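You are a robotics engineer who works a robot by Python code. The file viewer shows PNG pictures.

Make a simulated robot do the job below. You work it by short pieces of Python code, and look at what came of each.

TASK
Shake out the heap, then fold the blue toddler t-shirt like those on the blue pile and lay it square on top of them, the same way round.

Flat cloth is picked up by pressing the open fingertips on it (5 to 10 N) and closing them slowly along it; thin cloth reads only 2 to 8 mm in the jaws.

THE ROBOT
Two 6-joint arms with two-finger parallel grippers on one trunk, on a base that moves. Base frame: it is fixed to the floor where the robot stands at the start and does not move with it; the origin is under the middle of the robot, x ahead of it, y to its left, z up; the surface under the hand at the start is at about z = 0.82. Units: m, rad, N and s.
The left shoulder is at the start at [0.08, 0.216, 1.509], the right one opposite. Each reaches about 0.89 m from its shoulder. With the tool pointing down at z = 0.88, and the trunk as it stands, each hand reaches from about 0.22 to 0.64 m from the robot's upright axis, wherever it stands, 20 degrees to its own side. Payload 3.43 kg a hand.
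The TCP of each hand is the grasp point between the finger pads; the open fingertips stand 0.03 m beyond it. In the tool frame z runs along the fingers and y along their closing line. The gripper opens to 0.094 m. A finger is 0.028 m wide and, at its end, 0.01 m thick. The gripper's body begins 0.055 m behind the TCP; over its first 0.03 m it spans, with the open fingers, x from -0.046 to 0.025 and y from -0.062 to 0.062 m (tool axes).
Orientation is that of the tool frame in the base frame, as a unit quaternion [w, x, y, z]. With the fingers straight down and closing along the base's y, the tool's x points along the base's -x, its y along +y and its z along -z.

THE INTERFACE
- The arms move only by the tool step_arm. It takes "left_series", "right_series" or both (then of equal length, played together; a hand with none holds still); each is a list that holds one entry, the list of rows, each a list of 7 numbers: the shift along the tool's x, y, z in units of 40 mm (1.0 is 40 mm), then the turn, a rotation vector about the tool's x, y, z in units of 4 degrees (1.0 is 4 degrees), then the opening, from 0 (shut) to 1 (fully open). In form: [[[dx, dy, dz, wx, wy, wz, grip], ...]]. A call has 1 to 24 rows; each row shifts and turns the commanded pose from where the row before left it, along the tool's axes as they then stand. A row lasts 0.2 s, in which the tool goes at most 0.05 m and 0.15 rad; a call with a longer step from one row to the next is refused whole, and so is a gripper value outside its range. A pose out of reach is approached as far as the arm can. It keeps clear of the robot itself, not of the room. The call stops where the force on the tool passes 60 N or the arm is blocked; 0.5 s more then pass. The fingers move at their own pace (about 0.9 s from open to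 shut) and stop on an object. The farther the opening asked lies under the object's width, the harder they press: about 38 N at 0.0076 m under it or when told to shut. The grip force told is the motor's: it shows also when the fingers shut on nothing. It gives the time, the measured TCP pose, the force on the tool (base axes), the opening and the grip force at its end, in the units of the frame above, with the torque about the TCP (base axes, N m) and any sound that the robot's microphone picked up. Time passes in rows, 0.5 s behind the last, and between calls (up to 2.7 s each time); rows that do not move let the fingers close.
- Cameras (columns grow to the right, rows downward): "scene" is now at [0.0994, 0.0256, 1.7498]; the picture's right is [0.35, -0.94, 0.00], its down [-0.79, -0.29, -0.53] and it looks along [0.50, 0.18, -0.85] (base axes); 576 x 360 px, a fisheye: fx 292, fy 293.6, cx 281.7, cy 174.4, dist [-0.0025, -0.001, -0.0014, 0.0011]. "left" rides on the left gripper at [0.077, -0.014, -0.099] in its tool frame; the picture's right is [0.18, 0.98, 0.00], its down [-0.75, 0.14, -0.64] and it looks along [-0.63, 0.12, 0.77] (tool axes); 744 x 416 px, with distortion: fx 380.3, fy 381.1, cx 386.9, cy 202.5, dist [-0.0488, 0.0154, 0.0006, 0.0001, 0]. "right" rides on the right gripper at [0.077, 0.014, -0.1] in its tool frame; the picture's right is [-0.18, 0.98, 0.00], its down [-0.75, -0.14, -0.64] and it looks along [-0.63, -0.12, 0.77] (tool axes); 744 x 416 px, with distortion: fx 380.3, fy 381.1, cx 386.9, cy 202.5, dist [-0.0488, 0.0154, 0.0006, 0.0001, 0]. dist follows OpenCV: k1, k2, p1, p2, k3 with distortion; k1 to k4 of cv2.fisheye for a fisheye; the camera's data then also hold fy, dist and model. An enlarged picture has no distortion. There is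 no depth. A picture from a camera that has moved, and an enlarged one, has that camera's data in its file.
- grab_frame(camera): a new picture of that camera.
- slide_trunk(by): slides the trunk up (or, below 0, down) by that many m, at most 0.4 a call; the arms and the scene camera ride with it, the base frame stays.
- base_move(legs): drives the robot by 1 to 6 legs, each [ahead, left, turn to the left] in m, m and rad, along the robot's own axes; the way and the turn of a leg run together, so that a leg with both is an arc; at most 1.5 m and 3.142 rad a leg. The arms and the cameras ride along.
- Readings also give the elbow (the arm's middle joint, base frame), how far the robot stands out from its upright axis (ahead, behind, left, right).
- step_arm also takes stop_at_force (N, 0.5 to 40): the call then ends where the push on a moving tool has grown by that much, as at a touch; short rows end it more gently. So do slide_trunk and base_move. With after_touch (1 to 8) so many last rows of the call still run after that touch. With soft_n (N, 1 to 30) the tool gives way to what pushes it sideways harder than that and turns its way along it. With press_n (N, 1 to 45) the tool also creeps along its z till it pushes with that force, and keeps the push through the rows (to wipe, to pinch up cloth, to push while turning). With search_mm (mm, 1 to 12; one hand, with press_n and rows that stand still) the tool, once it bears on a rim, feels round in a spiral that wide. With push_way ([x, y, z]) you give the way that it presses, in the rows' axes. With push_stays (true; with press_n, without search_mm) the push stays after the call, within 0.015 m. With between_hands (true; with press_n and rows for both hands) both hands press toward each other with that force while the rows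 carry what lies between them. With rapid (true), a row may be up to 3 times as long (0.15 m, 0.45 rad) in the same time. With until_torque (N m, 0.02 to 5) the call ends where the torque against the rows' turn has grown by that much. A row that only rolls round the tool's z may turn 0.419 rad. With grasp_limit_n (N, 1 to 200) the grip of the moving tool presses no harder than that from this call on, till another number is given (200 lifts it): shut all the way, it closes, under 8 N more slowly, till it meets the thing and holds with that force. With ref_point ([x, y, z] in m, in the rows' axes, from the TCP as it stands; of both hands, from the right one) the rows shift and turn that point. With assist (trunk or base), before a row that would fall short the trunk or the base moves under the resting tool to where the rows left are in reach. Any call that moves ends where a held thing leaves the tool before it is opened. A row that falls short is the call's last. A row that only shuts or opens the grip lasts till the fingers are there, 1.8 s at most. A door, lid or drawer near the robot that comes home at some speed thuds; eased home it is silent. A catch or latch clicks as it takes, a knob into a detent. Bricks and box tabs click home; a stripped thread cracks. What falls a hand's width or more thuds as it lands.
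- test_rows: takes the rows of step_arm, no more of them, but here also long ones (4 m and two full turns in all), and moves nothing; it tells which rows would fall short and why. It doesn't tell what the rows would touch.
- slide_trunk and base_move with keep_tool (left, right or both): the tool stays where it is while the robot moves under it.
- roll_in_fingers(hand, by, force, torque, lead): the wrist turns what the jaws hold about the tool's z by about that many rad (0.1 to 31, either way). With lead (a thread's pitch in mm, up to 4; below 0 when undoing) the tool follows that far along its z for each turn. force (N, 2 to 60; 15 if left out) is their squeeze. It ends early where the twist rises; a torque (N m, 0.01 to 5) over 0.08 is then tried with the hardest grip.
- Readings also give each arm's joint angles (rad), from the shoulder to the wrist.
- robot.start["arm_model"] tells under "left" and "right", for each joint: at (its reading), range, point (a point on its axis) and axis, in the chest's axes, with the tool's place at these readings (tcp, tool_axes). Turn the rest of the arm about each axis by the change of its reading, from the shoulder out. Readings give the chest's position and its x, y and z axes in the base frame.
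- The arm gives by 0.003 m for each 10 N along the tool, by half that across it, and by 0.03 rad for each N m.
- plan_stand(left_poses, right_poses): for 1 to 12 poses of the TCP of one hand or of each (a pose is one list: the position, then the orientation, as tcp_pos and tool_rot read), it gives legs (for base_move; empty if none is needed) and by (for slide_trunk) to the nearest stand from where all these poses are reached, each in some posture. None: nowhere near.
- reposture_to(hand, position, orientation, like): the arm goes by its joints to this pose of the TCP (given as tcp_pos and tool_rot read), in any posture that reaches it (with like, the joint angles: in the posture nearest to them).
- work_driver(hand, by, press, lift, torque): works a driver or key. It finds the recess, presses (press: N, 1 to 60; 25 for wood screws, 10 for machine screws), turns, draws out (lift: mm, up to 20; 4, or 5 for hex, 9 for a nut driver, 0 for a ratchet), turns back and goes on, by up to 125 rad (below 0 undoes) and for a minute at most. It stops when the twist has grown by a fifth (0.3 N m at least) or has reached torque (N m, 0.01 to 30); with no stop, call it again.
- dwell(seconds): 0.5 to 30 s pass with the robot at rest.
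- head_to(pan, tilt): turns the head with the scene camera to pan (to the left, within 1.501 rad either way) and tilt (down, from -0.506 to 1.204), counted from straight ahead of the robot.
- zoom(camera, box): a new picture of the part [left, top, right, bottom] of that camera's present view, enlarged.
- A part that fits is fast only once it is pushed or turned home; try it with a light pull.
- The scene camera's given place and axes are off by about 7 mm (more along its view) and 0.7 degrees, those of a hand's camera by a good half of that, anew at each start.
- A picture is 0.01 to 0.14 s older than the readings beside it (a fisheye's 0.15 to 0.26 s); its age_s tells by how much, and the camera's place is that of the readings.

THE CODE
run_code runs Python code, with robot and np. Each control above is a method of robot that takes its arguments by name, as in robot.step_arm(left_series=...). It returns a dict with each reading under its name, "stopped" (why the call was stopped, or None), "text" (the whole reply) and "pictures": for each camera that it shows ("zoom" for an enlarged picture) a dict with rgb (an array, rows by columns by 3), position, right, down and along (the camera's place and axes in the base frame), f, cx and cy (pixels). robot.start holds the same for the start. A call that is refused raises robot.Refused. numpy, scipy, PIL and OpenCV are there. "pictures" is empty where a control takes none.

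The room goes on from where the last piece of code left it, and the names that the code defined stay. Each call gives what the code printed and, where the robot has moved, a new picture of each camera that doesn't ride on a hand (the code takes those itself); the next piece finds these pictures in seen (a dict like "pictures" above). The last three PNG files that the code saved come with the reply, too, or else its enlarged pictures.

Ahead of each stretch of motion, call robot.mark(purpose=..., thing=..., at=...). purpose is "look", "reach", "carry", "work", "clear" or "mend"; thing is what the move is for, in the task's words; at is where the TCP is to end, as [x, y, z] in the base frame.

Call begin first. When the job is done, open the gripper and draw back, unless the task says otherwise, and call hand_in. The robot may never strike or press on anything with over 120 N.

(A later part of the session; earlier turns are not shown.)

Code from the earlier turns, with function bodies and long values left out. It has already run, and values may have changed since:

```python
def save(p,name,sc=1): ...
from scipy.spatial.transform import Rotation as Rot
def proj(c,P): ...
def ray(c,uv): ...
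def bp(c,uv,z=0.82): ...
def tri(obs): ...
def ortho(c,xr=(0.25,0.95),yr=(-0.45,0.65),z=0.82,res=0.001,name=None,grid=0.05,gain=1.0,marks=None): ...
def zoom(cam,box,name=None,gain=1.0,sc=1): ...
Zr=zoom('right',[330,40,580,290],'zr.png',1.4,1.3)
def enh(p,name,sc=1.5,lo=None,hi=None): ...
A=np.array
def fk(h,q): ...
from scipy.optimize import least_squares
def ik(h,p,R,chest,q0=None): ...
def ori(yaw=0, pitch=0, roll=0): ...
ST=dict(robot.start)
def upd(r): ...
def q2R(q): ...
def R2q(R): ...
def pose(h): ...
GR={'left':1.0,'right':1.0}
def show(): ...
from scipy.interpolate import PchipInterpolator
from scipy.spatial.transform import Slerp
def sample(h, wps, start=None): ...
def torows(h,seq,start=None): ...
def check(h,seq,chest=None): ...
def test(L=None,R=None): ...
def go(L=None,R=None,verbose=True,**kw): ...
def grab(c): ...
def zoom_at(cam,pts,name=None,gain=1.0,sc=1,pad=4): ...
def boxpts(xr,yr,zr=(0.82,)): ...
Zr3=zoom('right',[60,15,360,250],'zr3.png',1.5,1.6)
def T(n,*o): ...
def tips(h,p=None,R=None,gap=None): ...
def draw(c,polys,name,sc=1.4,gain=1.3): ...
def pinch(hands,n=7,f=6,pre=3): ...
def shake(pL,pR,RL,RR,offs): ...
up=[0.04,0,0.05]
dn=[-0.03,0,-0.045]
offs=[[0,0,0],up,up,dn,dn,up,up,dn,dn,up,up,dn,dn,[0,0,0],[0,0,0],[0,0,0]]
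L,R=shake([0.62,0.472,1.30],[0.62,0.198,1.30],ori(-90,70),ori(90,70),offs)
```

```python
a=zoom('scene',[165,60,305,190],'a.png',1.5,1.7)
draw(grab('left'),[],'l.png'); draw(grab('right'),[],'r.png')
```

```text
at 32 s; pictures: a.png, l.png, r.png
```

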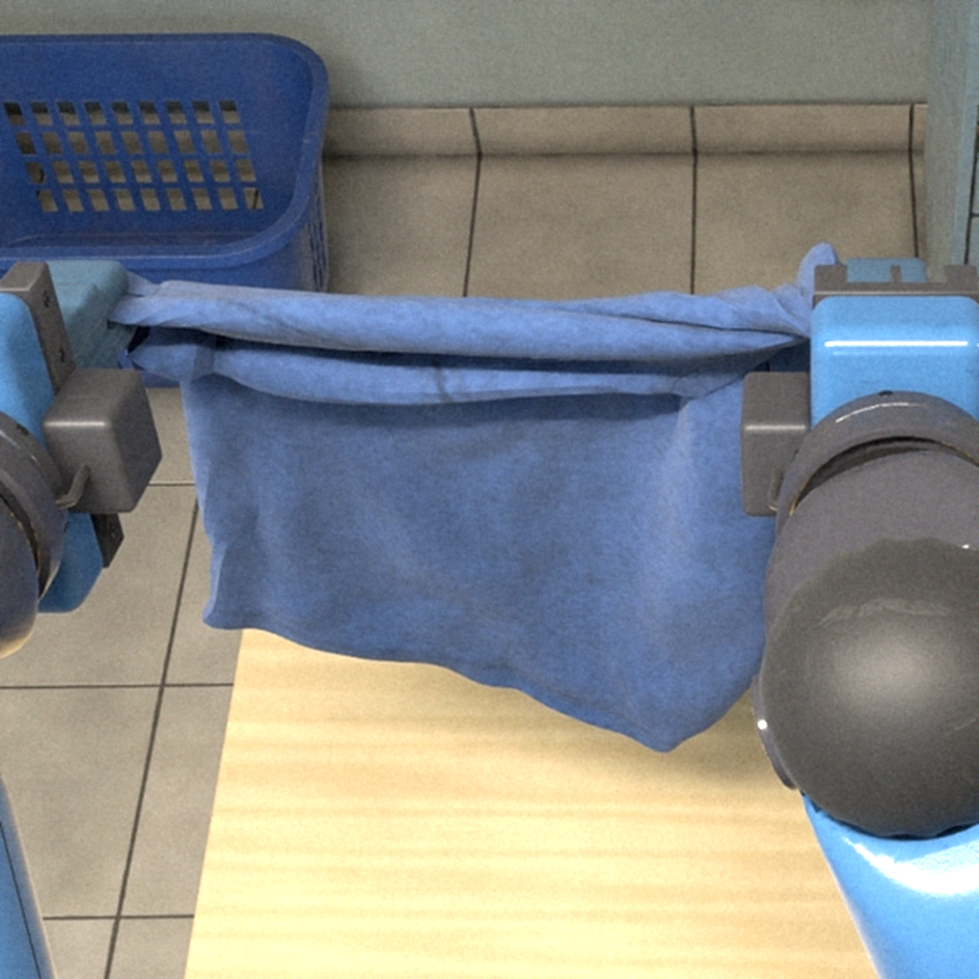

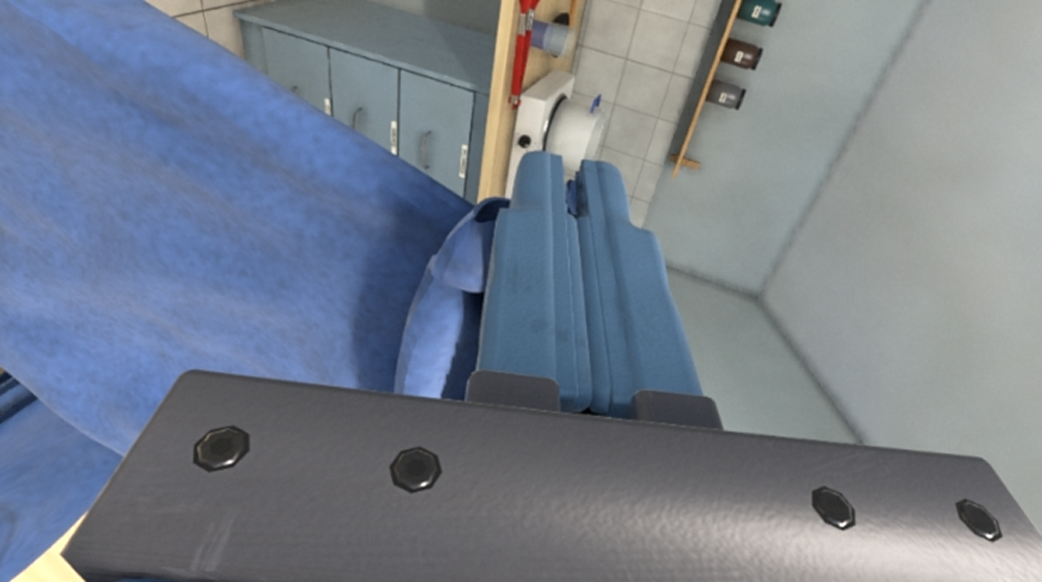

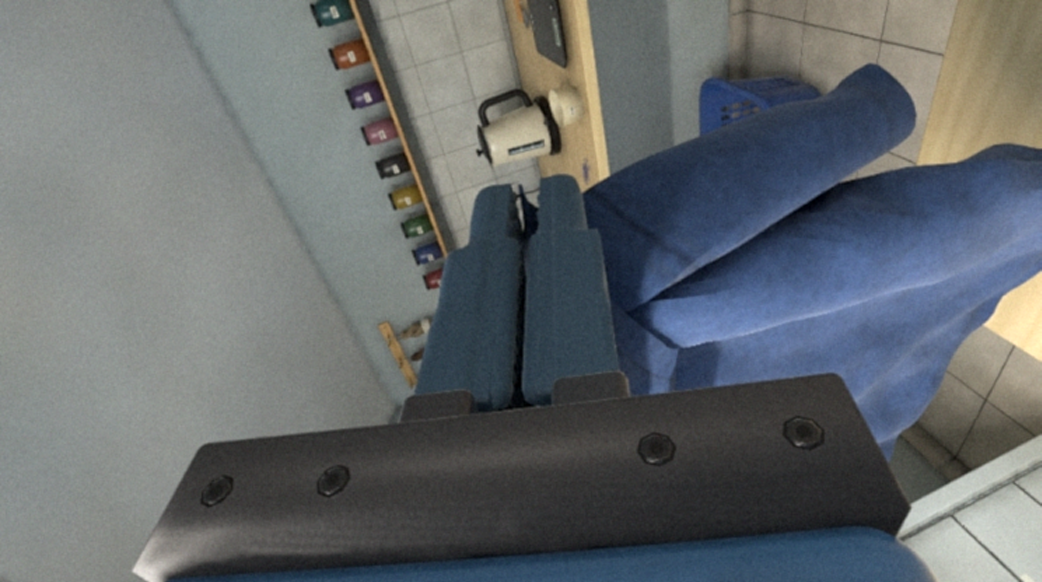

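```python
a=zoom('scene',[165,60,305,190],'a.png',1.5,1.7)
b=zoom('right',[400,20,744,330],'b.png',1.8,1.8)
c=zoom('left',[0,0,380,330],'c.png',1.2,1.6)
```

```text
at 34 s; pictures: a.png, b.png, c.png
```

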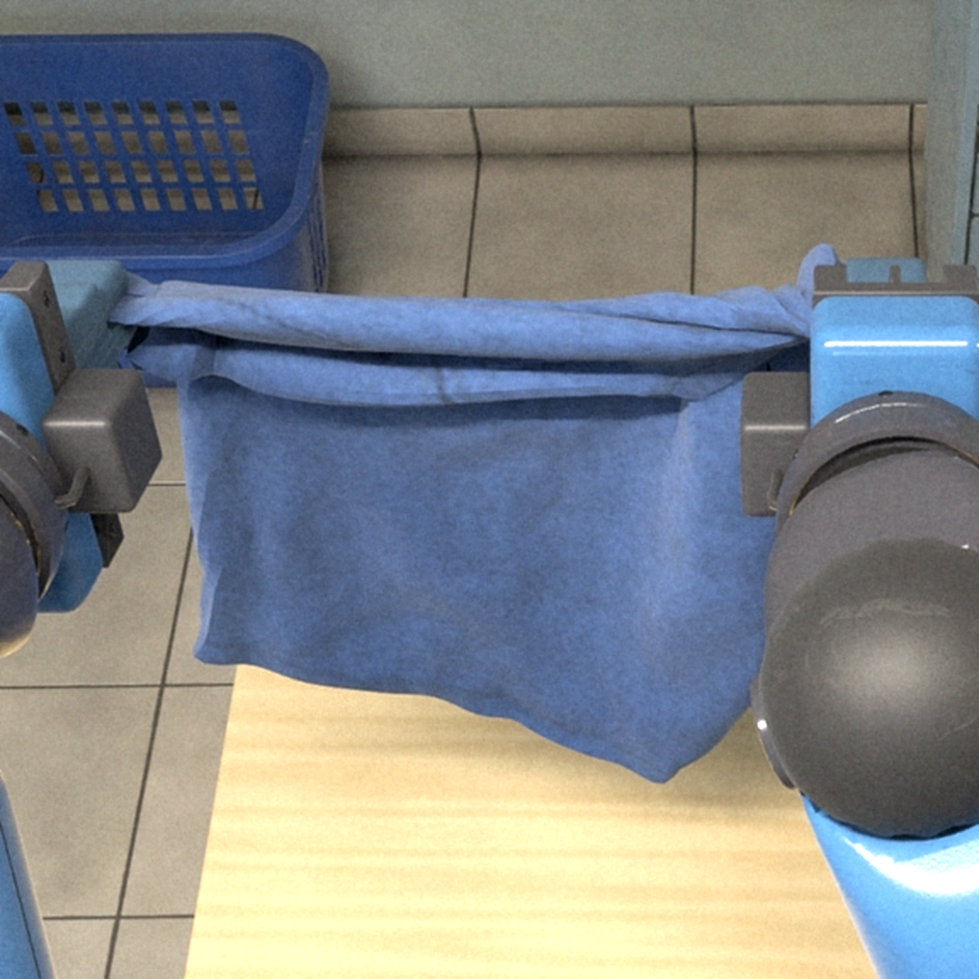

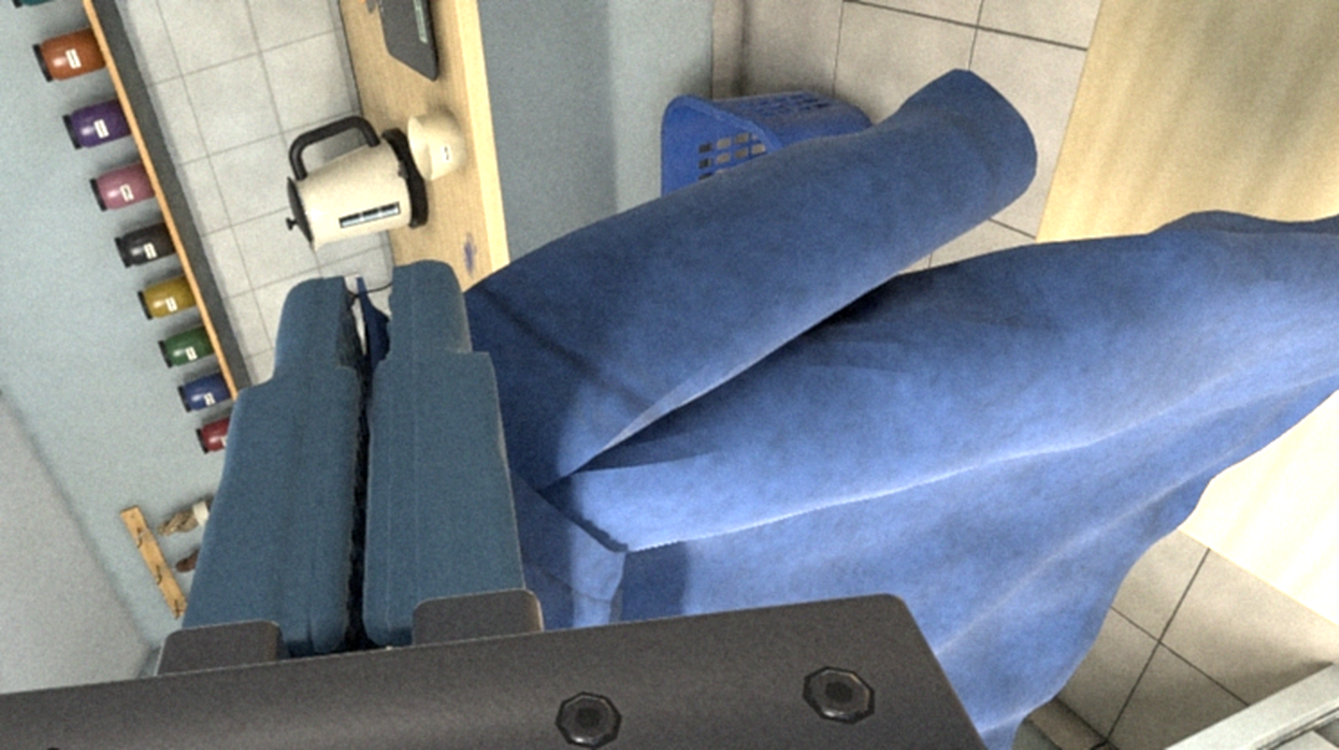

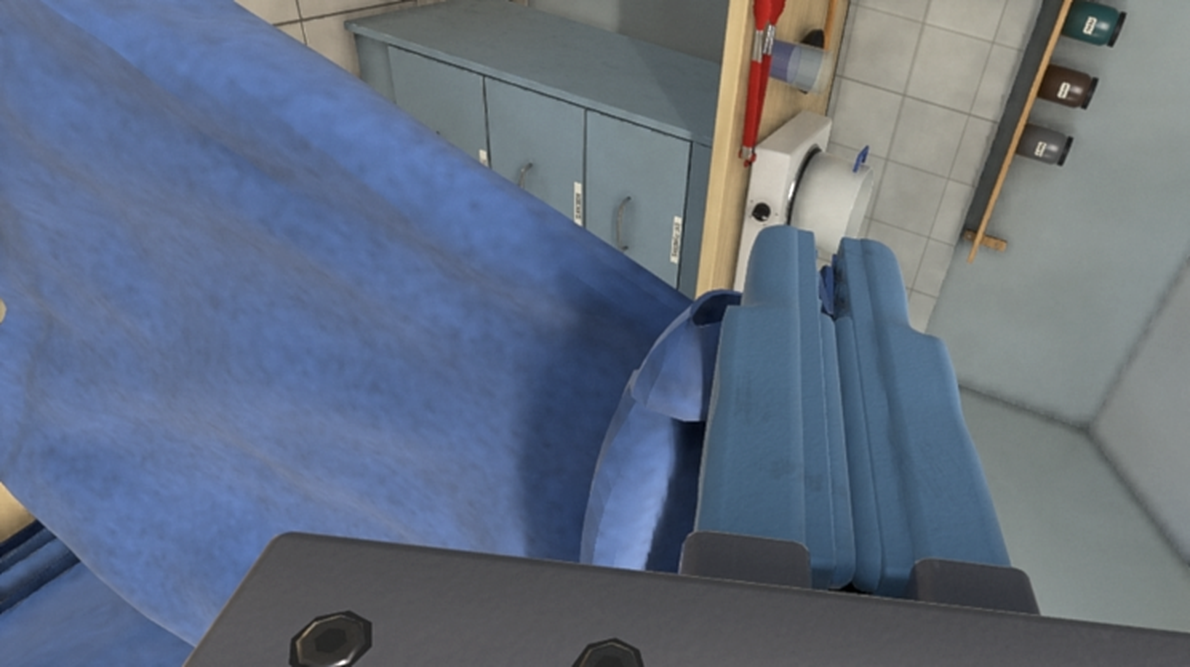

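```python
def bpx(c,uv,x):
    d=ray(c,uv); o=A(c['position']); return o+d*(x-o[0])/d[0]
for uv in [(195,658),(665,783),(180,385),(440,380)]: print(bpx(a,A(uv)/1.7,0.645))
yl,yr=0.497,0.228
def lay(y,yaw):
    return [(6,[0.80,y,1.265],ori(yaw,62),0),(4,[0.745,y,1.17],ori(yaw,55),0),(6,[0.60,y,1.02],ori(yaw,42),0),(6,[0.47,y,0.895],ori(yaw,28),0),(4,[0.415,y,0.865],ori(yaw,20),0)]
L=sample('left',lay(yl,-90)); R=sample('right',lay(yr,90))
check('left',L); check('right',R); test(L,R)
```

```text
[0.645  0.4969 1.0815]
[0.645  0.2978 0.9738]
[0.645  0.4523 1.2507]
[0.645  0.3581 1.2525]
left n 26 max step 0.053200000000000004 max turn 0.041 bad [] q [ 0.3  -0.38  0.    1.75  0.12 -1.03 -1.91]
right n 26 max step 0.0536 max turn 0.041 bad [] q [-0.85 -0.14  0.    1.55 -0.28 -1.19 -0.65]
every row is in reach
at 34 s; pictures: scene
```

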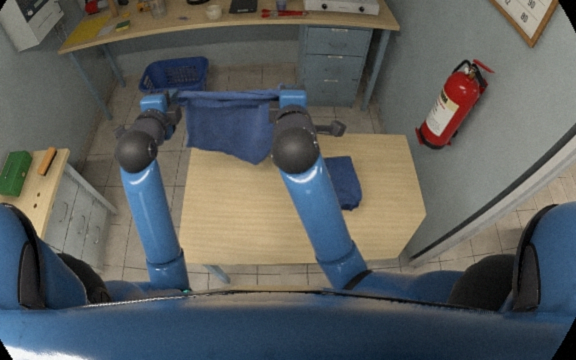

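```python
yl,yr=0.475,0.207
def lay(y,yaw):
    return [(6,[0.785,y,1.23],ori(yaw,60),0),(3,[0.745,y,1.15],ori(yaw,54),0),(5,[0.62,y,1.02],ori(yaw,42),0),(6,[0.49,y,0.90],ori(yaw,28),0),(4,[0.435,y,0.865],ori(yaw,20),0)]
L=sample('left',lay(yl,-90)); R=sample('right',lay(yr,90))
check('left',L); check('right',R)
robot.mark(purpose='work',thing='lay the shaken t-shirt out on the table',at=[0.435,yl,0.865])
go(L,R)
Z3=zoom_at('scene',boxpts((0.36,0.89),(0.05,0.6)),'z.png',1.3,1.7)
draw(grab('left'),[],'l.png'); draw(grab('right'),[],'r.png')
```

```text
left n 24 max step 0.050800000000000005 max turn 0.042 bad [] q [ 0.17 -0.35  0.    1.72  0.07 -1.03 -1.76]
right n 24 max step 0.0512 max turn 0.042 bad [] q [-0.75 -0.14  0.    1.55 -0.26 -1.16 -0.75]
Traceback (most recent call last):
  File "code22", line 8, in <module>
    go(L,R)
    ~~^^^^^
  File "code6", line 58, in go
    r=upd(robot.step_arm(**a))
          ~~~~~~~~~~~~~~^^^^^
Refused: row 1 steps farther than a row can; nothing moved
at 34 s; pictures: scene
```

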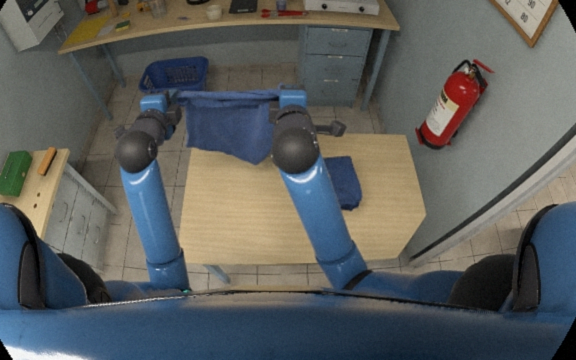

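```python
from scipy.interpolate import CubicHermiteSpline
def sample(h,wps,start=None):
    p,R=pose(h) if start is None else start; g=GR[h]
    T=[0];P=[p];Rs=[R];G=[g]
    for n,pp,RR,gg in wps:
        T.append(T[-1]+n); P.append(P[-1] if pp is None else A(pp,float)); Rs.append(Rs[-1] if RR is None else RR); G.append(G[-1] if gg is None else gg)
    t=np.arange(1,T[-1]+1); P=A(P)
    D=PchipInterpolator(T,P).derivative()(T) if len(T)>2 else np.zeros_like(P)
    D[0]=0.4*(P[1]-P[0])/(T[1]-T[0]); D[-1]=0.3*(P[-1]-P[-2])/(T[-1]-T[-2])
    PP=CubicHermiteSpline(T,P,D)(t)
    RR=Slerp(T,Rot.from_matrix(A(Rs)))(t).as_matrix()
    return [(PP[i],RR[i],float(np.interp(t[i],T,G))) for i in range(len(t))]
L=sample('left',lay(yl,-90)); R=sample('right',lay(yr,90))
check('left',L); check('right',R)
go(L,R)
Z3=zoom_at('scene',boxpts((0.36,0.89),(0.05,0.6)),'z.png',1.3,1.7)
draw(grab('left'),[],'l.png'); draw(grab('right'),[],'r.png')
```

```text
left n 24 max step 0.04 max turn 0.042 bad [] q [ 0.17 -0.35  0.    1.72  0.07 -1.03 -1.76]
right n 24 max step 0.0404 max turn 0.042 bad [] q [-0.75 -0.14  0.    1.55 -0.26 -1.16 -0.75]
left [0.4376 0.4746 0.8639] z [ 0.34 -0.   -0.94] y [ 0.94 -0.    0.34] F [0.4, -1.2, 0.9] gap 0.0034 gf 24.9
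right [0.4355 0.2085 0.8648] z [ 0.34  0.   -0.94] y [-0.94 -0.   -0.34] F [1.1, -0.3, 0.0] gap 0.0067 gf 26.0
t 40.2 stopped None base [0.0706, 0.2208, -0.002] chest [0.0708, 0.2238, 1.5083]
at 40 s; pictures: scene, z.png, l.png, r.png
```

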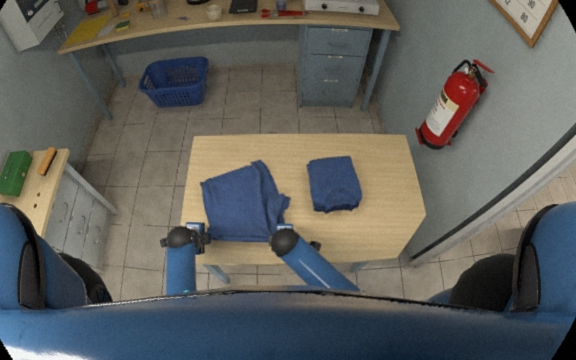

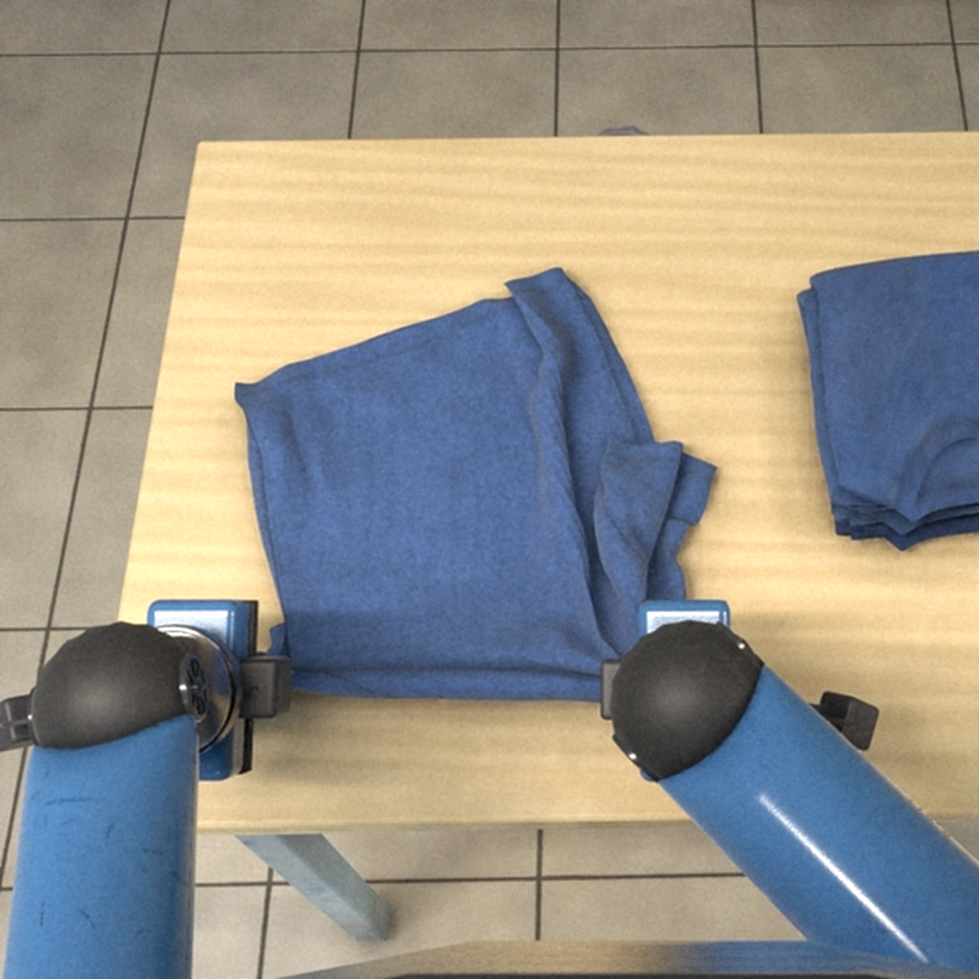

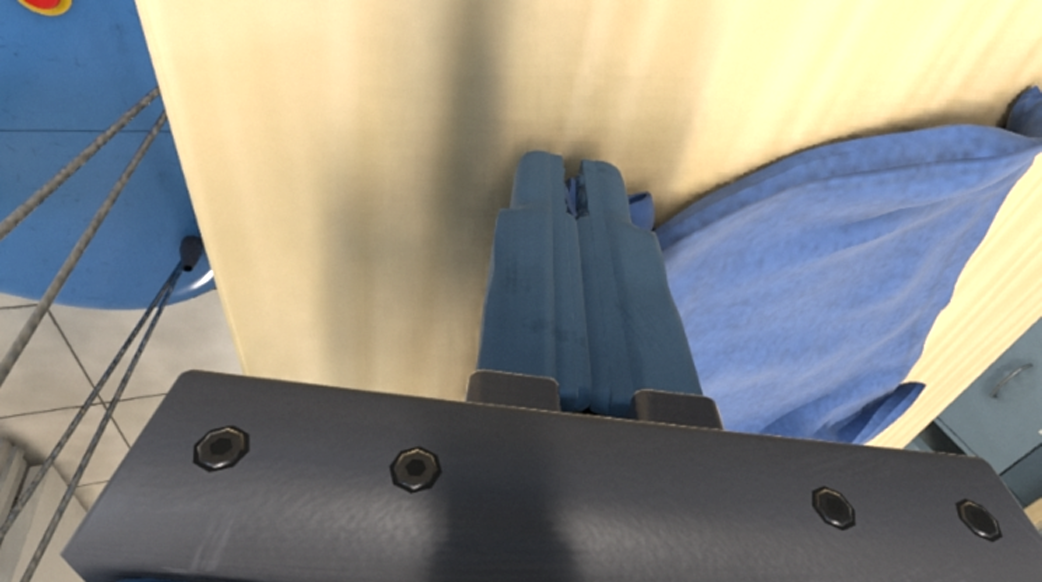

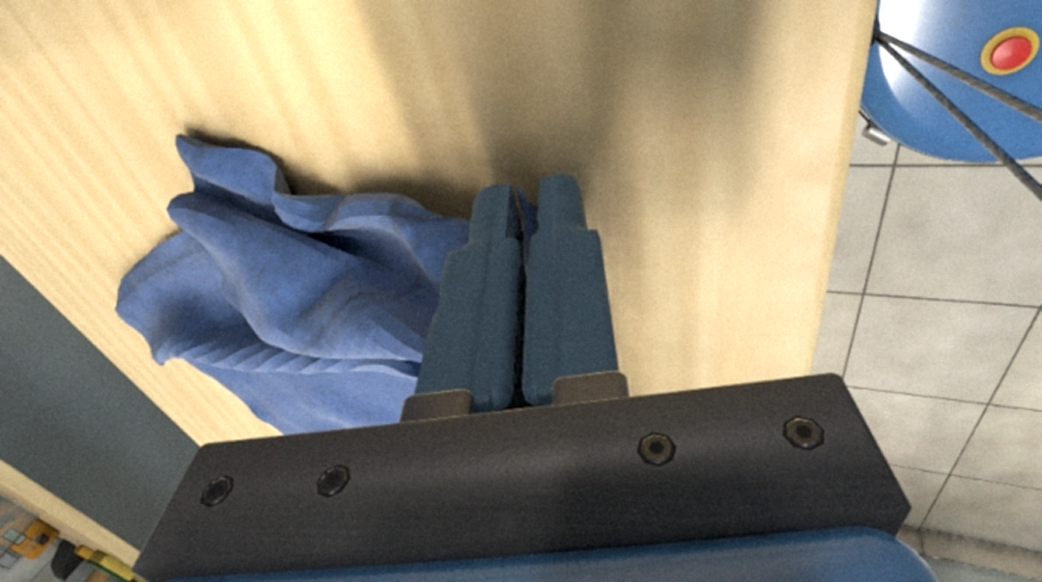

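```python
Z4=zoom_at('scene',boxpts((0.43,0.78),(0.15,0.53)),'z.png',1.5,1.8); enh(Z4,'e.png',1.8)
b=zoom('right',[70,70,370,320],'b.png',1.4,1.7)
```

```text
at 40 s; pictures: z.png, e.png, b.png
```

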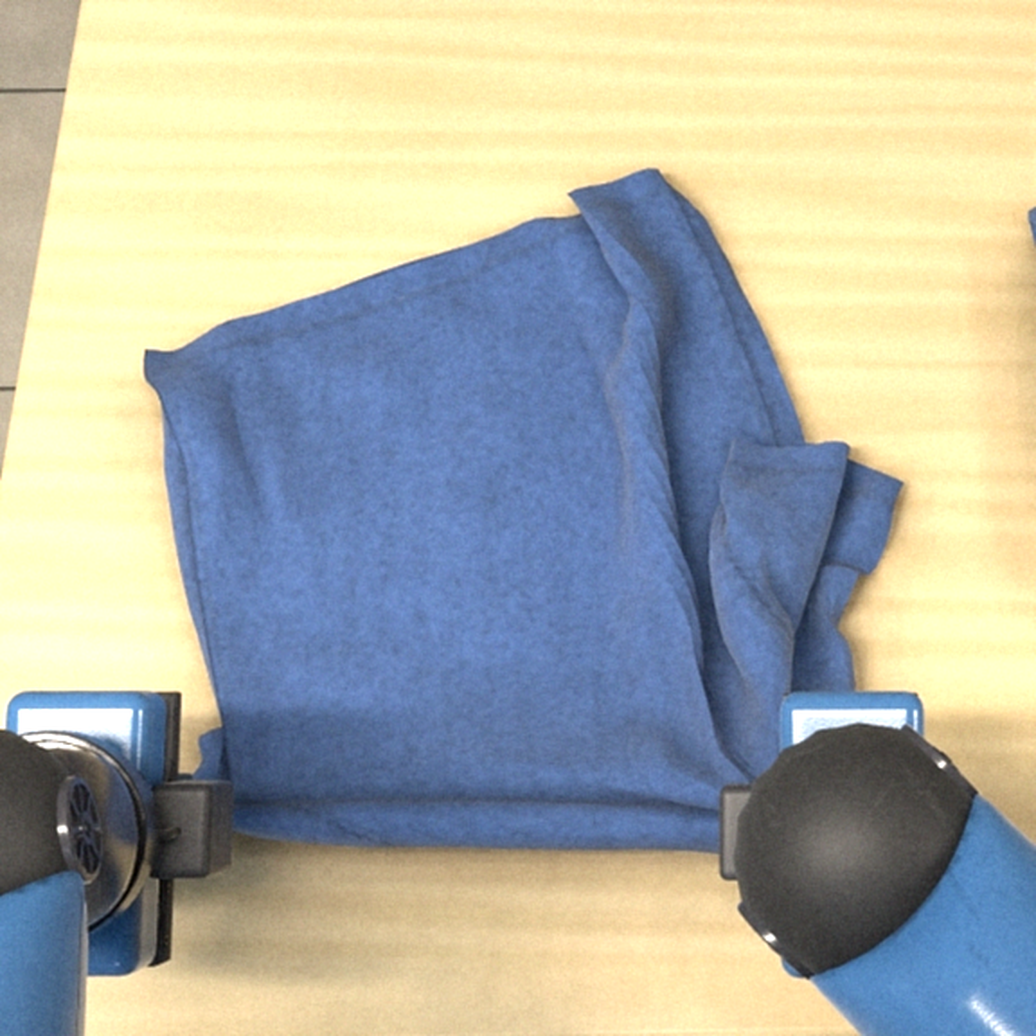

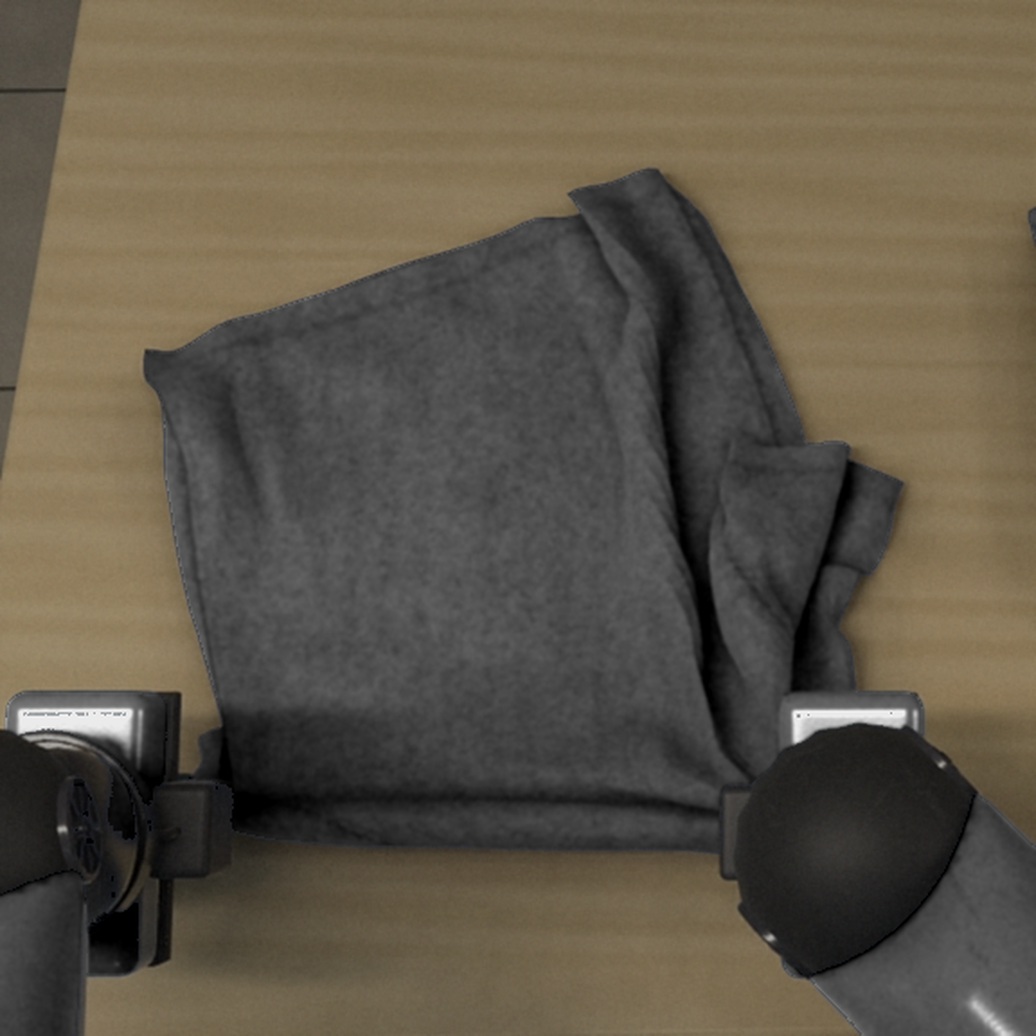

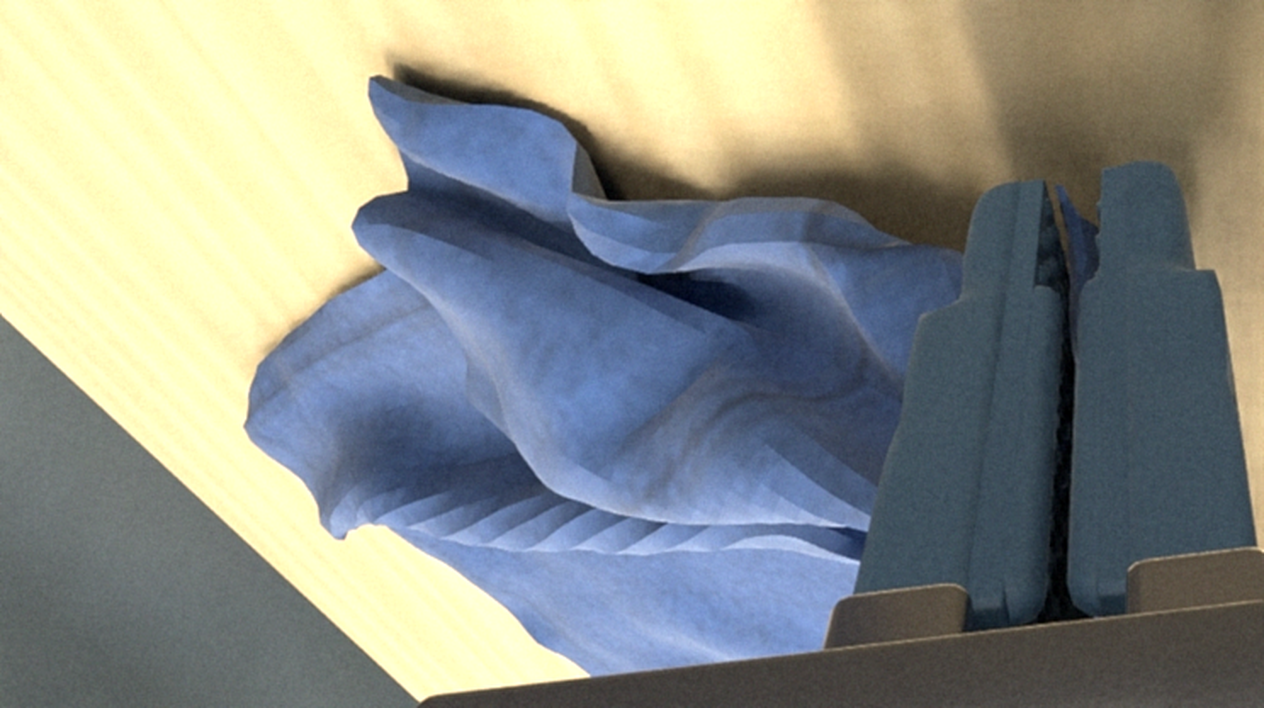

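```python
robot.mark(purpose='clear',thing='t-shirt',at=[0.44,0.53,0.98])
L=sample('left',[(3,[0.435,yl,0.863],None,0.45),(3,[0.435,yl+0.012,0.90],None,0.6),(5,[0.44,0.54,0.99],ori(-90,20),0.6)])
R=sample('right',[(3,[0.435,yr,0.863],None,0.45),(3,[0.435,yr-0.008,0.90],None,0.6),(5,[0.44,0.13,0.99],ori(90,20),0.6)])
check('left',L); check('right',R)
go(L,R)
Z5=zoom_at('scene',boxpts((0.38,0.78),(0.13,0.55)),'z.png',1.5,1.8)
L5=grab('left'); R5=grab('right'); draw(L5,[],'l.png'); draw(R5,[],'r.png')
```

```text
left n 11 max step 0.0256 max turn 0.001 bad [] q [ 0.44 -0.32  0.    2.1   0.15 -1.46 -2.  ]
right n 11 max step 0.0288 max turn 0.002 bad [] q [-0.51 -0.28  0.    2.07 -0.17 -1.48 -1.08]
left [0.4392 0.5392 0.9908] z [ 0.34  0.   -0.94] y [0.94 0.   0.34] F [0.5, 0.5, 1.5] gap 0.0563 gf 0.1
right [0.4386 0.1287 0.9903] z [ 0.34  0.   -0.94] y [-0.94 -0.   -0.34] F [1.4, 0.6, -1.3] gap 0.0565 gf 0.1
t 52.6 stopped None base [0.0706, 0.2208, -0.002] chest [0.0703, 0.2236, 1.5083]
at 53 s; pictures: scene, z.png, l.png, r.png
```

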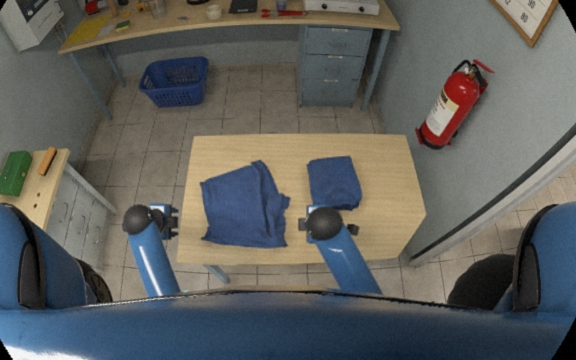

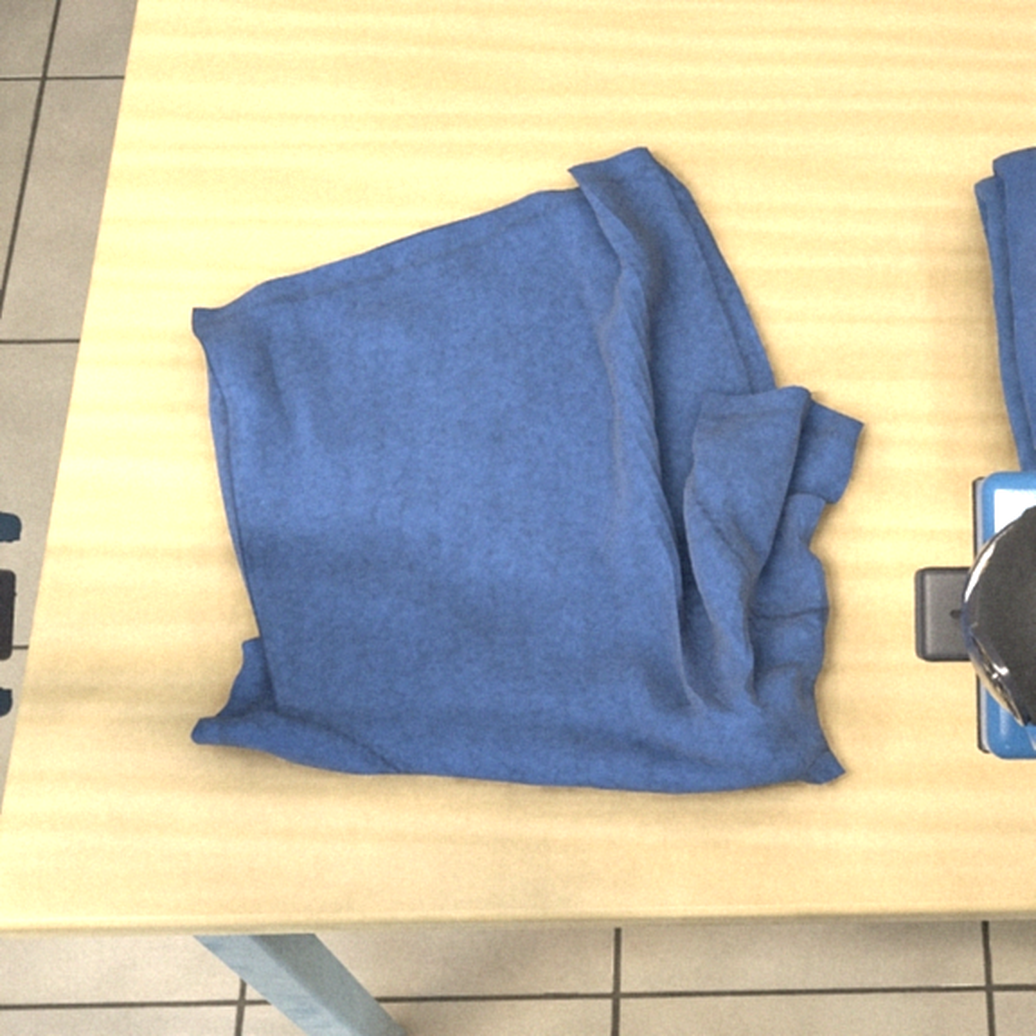

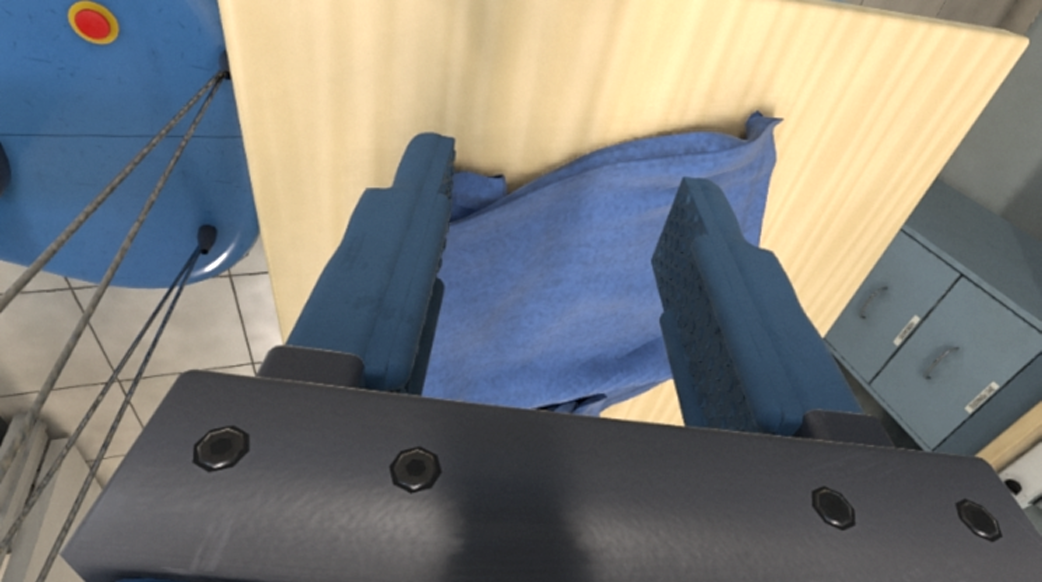

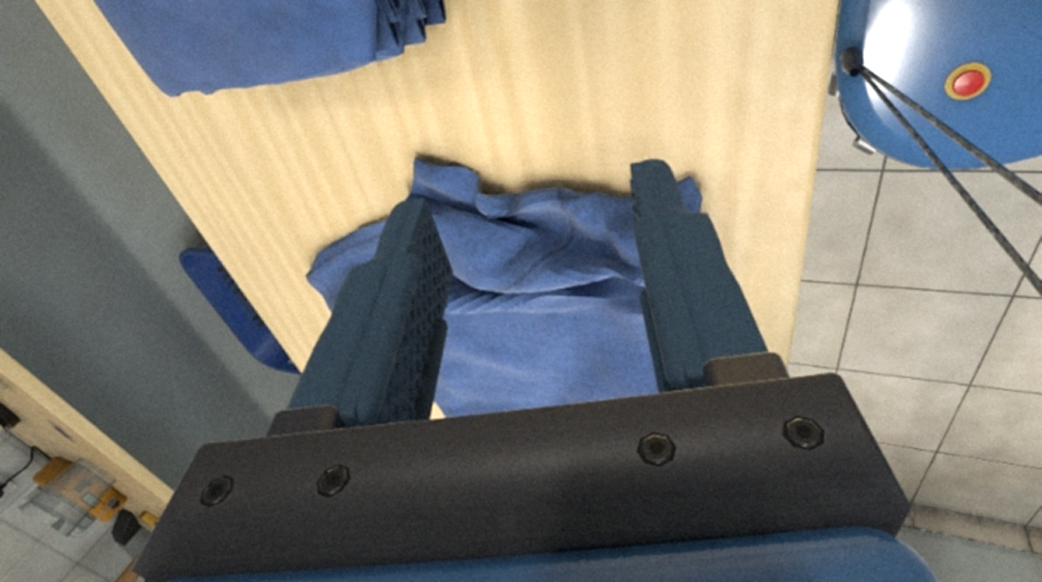

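```python
ortho(Z5,xr=(0.38,0.82),yr=(0.1,0.58),z=0.825,res=0.0005,name='o.png',gain=1.3)
a=zoom('left',[250,70,560,240]); b=zoom('right',[230,90,540,260])
for h,c,nm in(('left',a,'a.png'),('right',b,'b.png')):
    draw(c,tips(h),nm,1.6,1.3)
print(ST['left_finger_gap'],ST['right_finger_gap'])
```

```text
0.0563 0.0565
at 53 s; pictures: o.png, a.png, b.png
```

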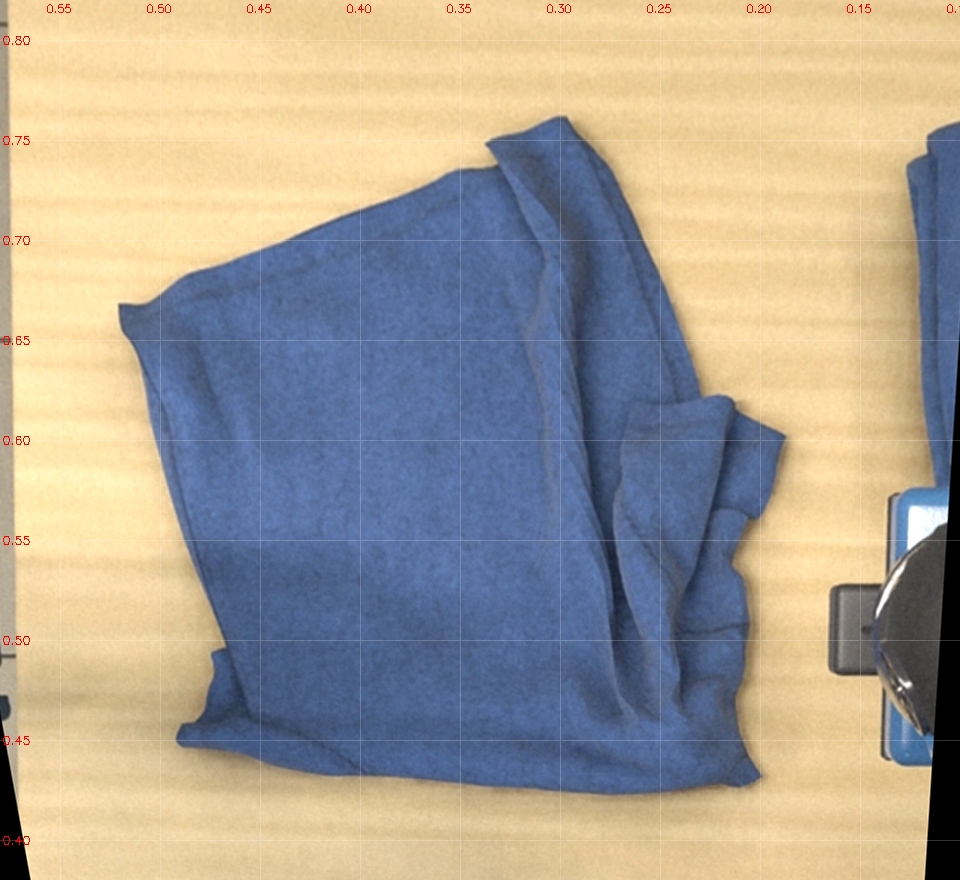

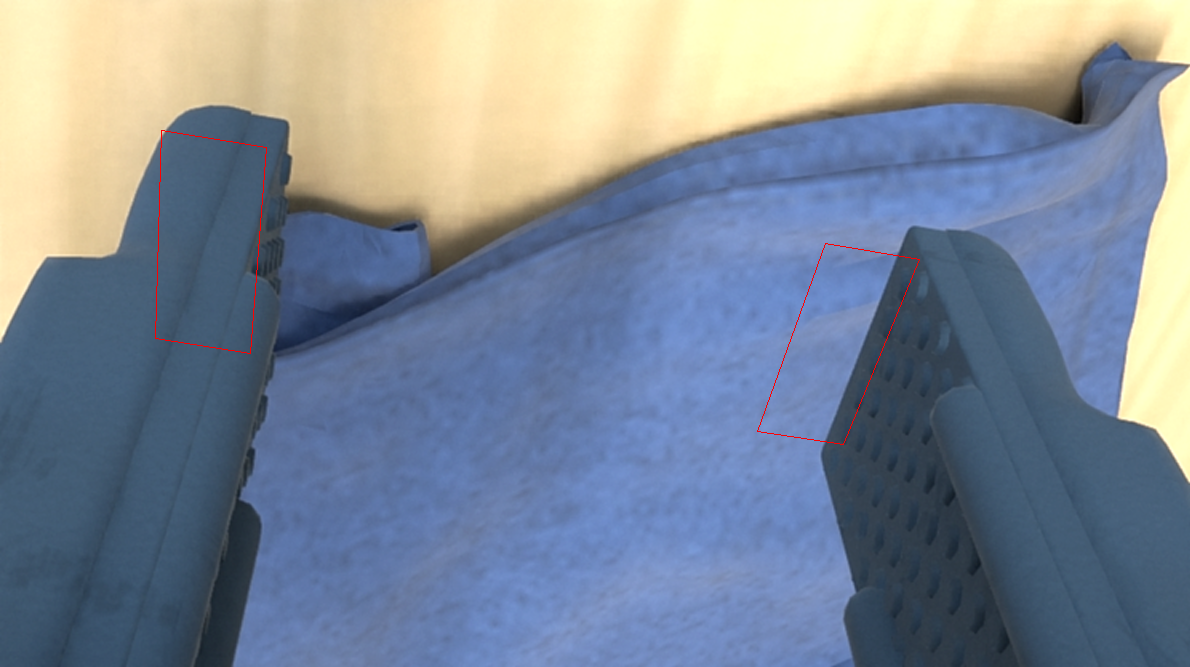

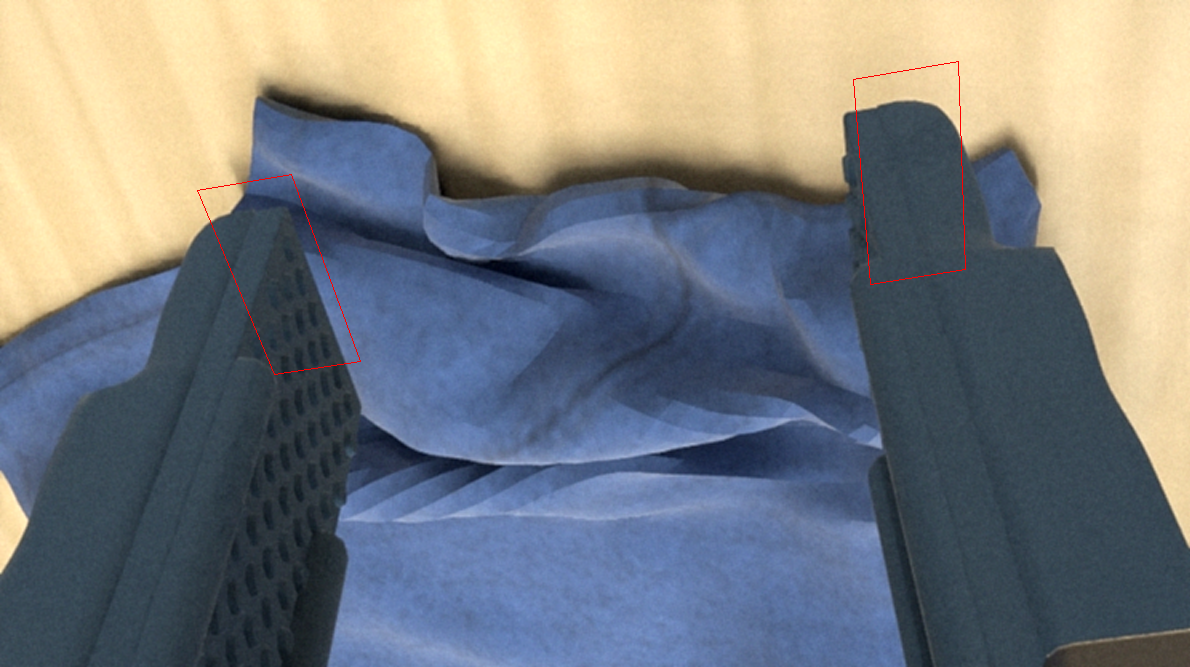

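```python
obs={'left':[(a,(288,121),(1,-1)),(a,(910,227),(1,1)),(a,(822,455),(-1,1))],'right':[(b,(288,208),(1,-1)),(b,(360,405),(-1,-1)),(b,(845,113),(1,1))]}
def res(x):
    o=[]
    for k,h in enumerate(('left','right')):
        p,R=pose(h)
        for c,uv,(sx,sy) in obs[h]:
            P=p+R@A([sx*x[6],sy*ST[h+'_finger_gap']/2,0.03])-R@x[3*k:3*k+3]
            o+=list(proj(c,P)-((A(uv)+0.5)/1.6-0.5))
    return A(o)
f=least_squares(res,[0]*6+[0.012]); print(f.x,f.fun.round(1))
DC={'left':f.x[:3],'right':f.x[3:6]}
TR={'left':A([[0.18,0.98,0],[-0.75,0.14,-0.64],[-0.63,0.12,0.77]]),'right':A([[-0.18,0.98,0],[-0.75,-0.14,-0.64],[-0.63,-0.12,0.77]])}
def fix(c,h):
    c=dict(c); Rc=A([c['right'],c['down'],c['along']]).T
    c['position']=A(c['position'])+Rc@(TR[h]@DC[h]); return c
def T2(n,*o): return T(n,*o)
zr,zr3=fix(Zr,'right'),fix(Zr3,'right')
PN_L=T('neckL top',(zr,(577,93),1.3),(zr3,(540,94),1.6)); PN_R=T('neckR top',(zr,(332,161),1.3),(zr3,(268,197),1.6))
hb=T('hem corner bot',(zr,(661,55),1.3),(zr3,(760,55),1.6))
l5,r5=fix(L5,'left'),fix(R5,'right')
print('table far-left corner: left cam',bp(l5,A((1028,41))/1.4),'scene',bp(Z3,A((198,142))/1.7))
print('sleeve tip: right cam',bp(r5,A((415,157))/1.4,0.826),'scene',bp(Z5,A((863,424))/1.8,0.826))
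print('collar tip: right cam',bp(r5,A((694,178))/1.4,0.824),'scene',bp(Z5,A((845,772))/1.8,0.824))
print('cuff: left cam',bp(l5,A((503,177))/1.4,0.824),'scene',bp(Z5,A((244,641))/1.8,0.824))
T('hem L',(l5,(783,120),1.4),(Z5,(193,309),1.8))
print('pile neck L scene',bp(Z3,A((906,531))/1.7,0.868),'bot',bp(Z3,A((903,549))/1.7,0.828))
```

```text
[-0.0082 -0.003   0.0126  0.004   0.0011  0.0014  0.0131] [-0.1 -0.3  0.8  1.  -0.8 -0.7 -0.7 -0.7  0.8  0.1 -0.   0.6]
neckL top [0.5374 0.0588 0.8682] [(0.1, -0.2), (0.0, 0.2)]
neckR top [ 0.5489 -0.0318  0.8651] [(0.0, 0.1), (-0.1, -0.1)]
hem corner bot [0.5489 0.1023 0.822 ] [(0.0, 0.0), (0.0, -0.1)]
table far-left corner: left cam [0.8687 0.5734 0.82  ] scene [0.8811 0.5786 0.82  ]
sleeve tip: right cam [0.5927 0.1827 0.826 ] scene [0.6014 0.1875 0.826 ]
collar tip: right cam [0.4236 0.1958 0.824 ] scene [0.4322 0.1993 0.824 ]
cuff: left cam [0.4871 0.4658 0.824 ] scene [0.4947 0.4739 0.824 ]
hem L [0.6561 0.5133 0.8387] [(5.1, -1.1), (2.5, 3.7)]
pile neck L scene [0.5368 0.0712 0.868 ] bot [0.5408 0.0673 0.828 ]
at 53 s; pictures: none, as the robot has not moved
```

```python
def fs(c):
    c=dict(c); c['position']=A(c['position'])-A([0.009,0.006,0]); return c
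P=T('estop',(l5,(93,22),1.4),(r5,(968,82),1.4))
for z in (P[2],P[2]-0.1):
    print(z,[bp(l5,A(u)/1.4,z)[:2].round(3) for u in[(20,262),(150,288),(200,280),(230,268),(255,235)]])
    print(z,[bp(r5,A(u)/1.4,z)[:2].round(3) for u in[(1030,160),(950,168),(900,160),(870,145),(840,100),(838,20)]])
z3=fs(Z3)
print('leg foot',bp(z3,A((388,935))/1.7,0),bp(z3,A((392,905))/1.7,0),bp(z3,A((355,940))/1.7,0))
gL=A([0.650,0.493,0.853]); gR=A([0.7366,0.2995,0.853])
print(robot.plan_stand(left_poses=[list(gL)+R2q(ori(-68))],right_poses=[list(gR)+R2q(ori(112))])['text'])
```

```text
estop [0.1606 0.3651 0.2888] [(-1.9, 0.0), (-1.8, -0.1)]
0.28881280236844353 [array([-0.018,  0.027]), array([ 0.126, -0.04 ]), array([ 0.199, -0.031]), array([ 0.247, -0.011]), array([0.293, 0.053])]
0.28881280236844353 [array([0.06 , 0.473]), array([0.147, 0.487]), array([0.21 , 0.476]), array([0.252, 0.453]), array([0.3  , 0.386]), array([0.318, 0.28 ])]
0.18881280236844353 [array([-0.071, -0.048]), array([ 0.092, -0.124]), array([ 0.174, -0.114]), array([ 0.228, -0.09 ]), array([ 0.28 , -0.018])]
0.18881280236844353 [array([0.018, 0.527]), array([0.116, 0.543]), array([0.187, 0.53 ]), array([0.235, 0.504]), array([0.289, 0.429]), array([0.308, 0.31 ])]
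leg foot [0.4192 0.5205 0.    ] [0.4503 0.5187 0.    ] [0.4143 0.556  0.    ]
legs: [[0.15, 0.0, 0.0], [0.0, 0.0, 0.262]]
by: -0.2
at 53 s; pictures: scene
```

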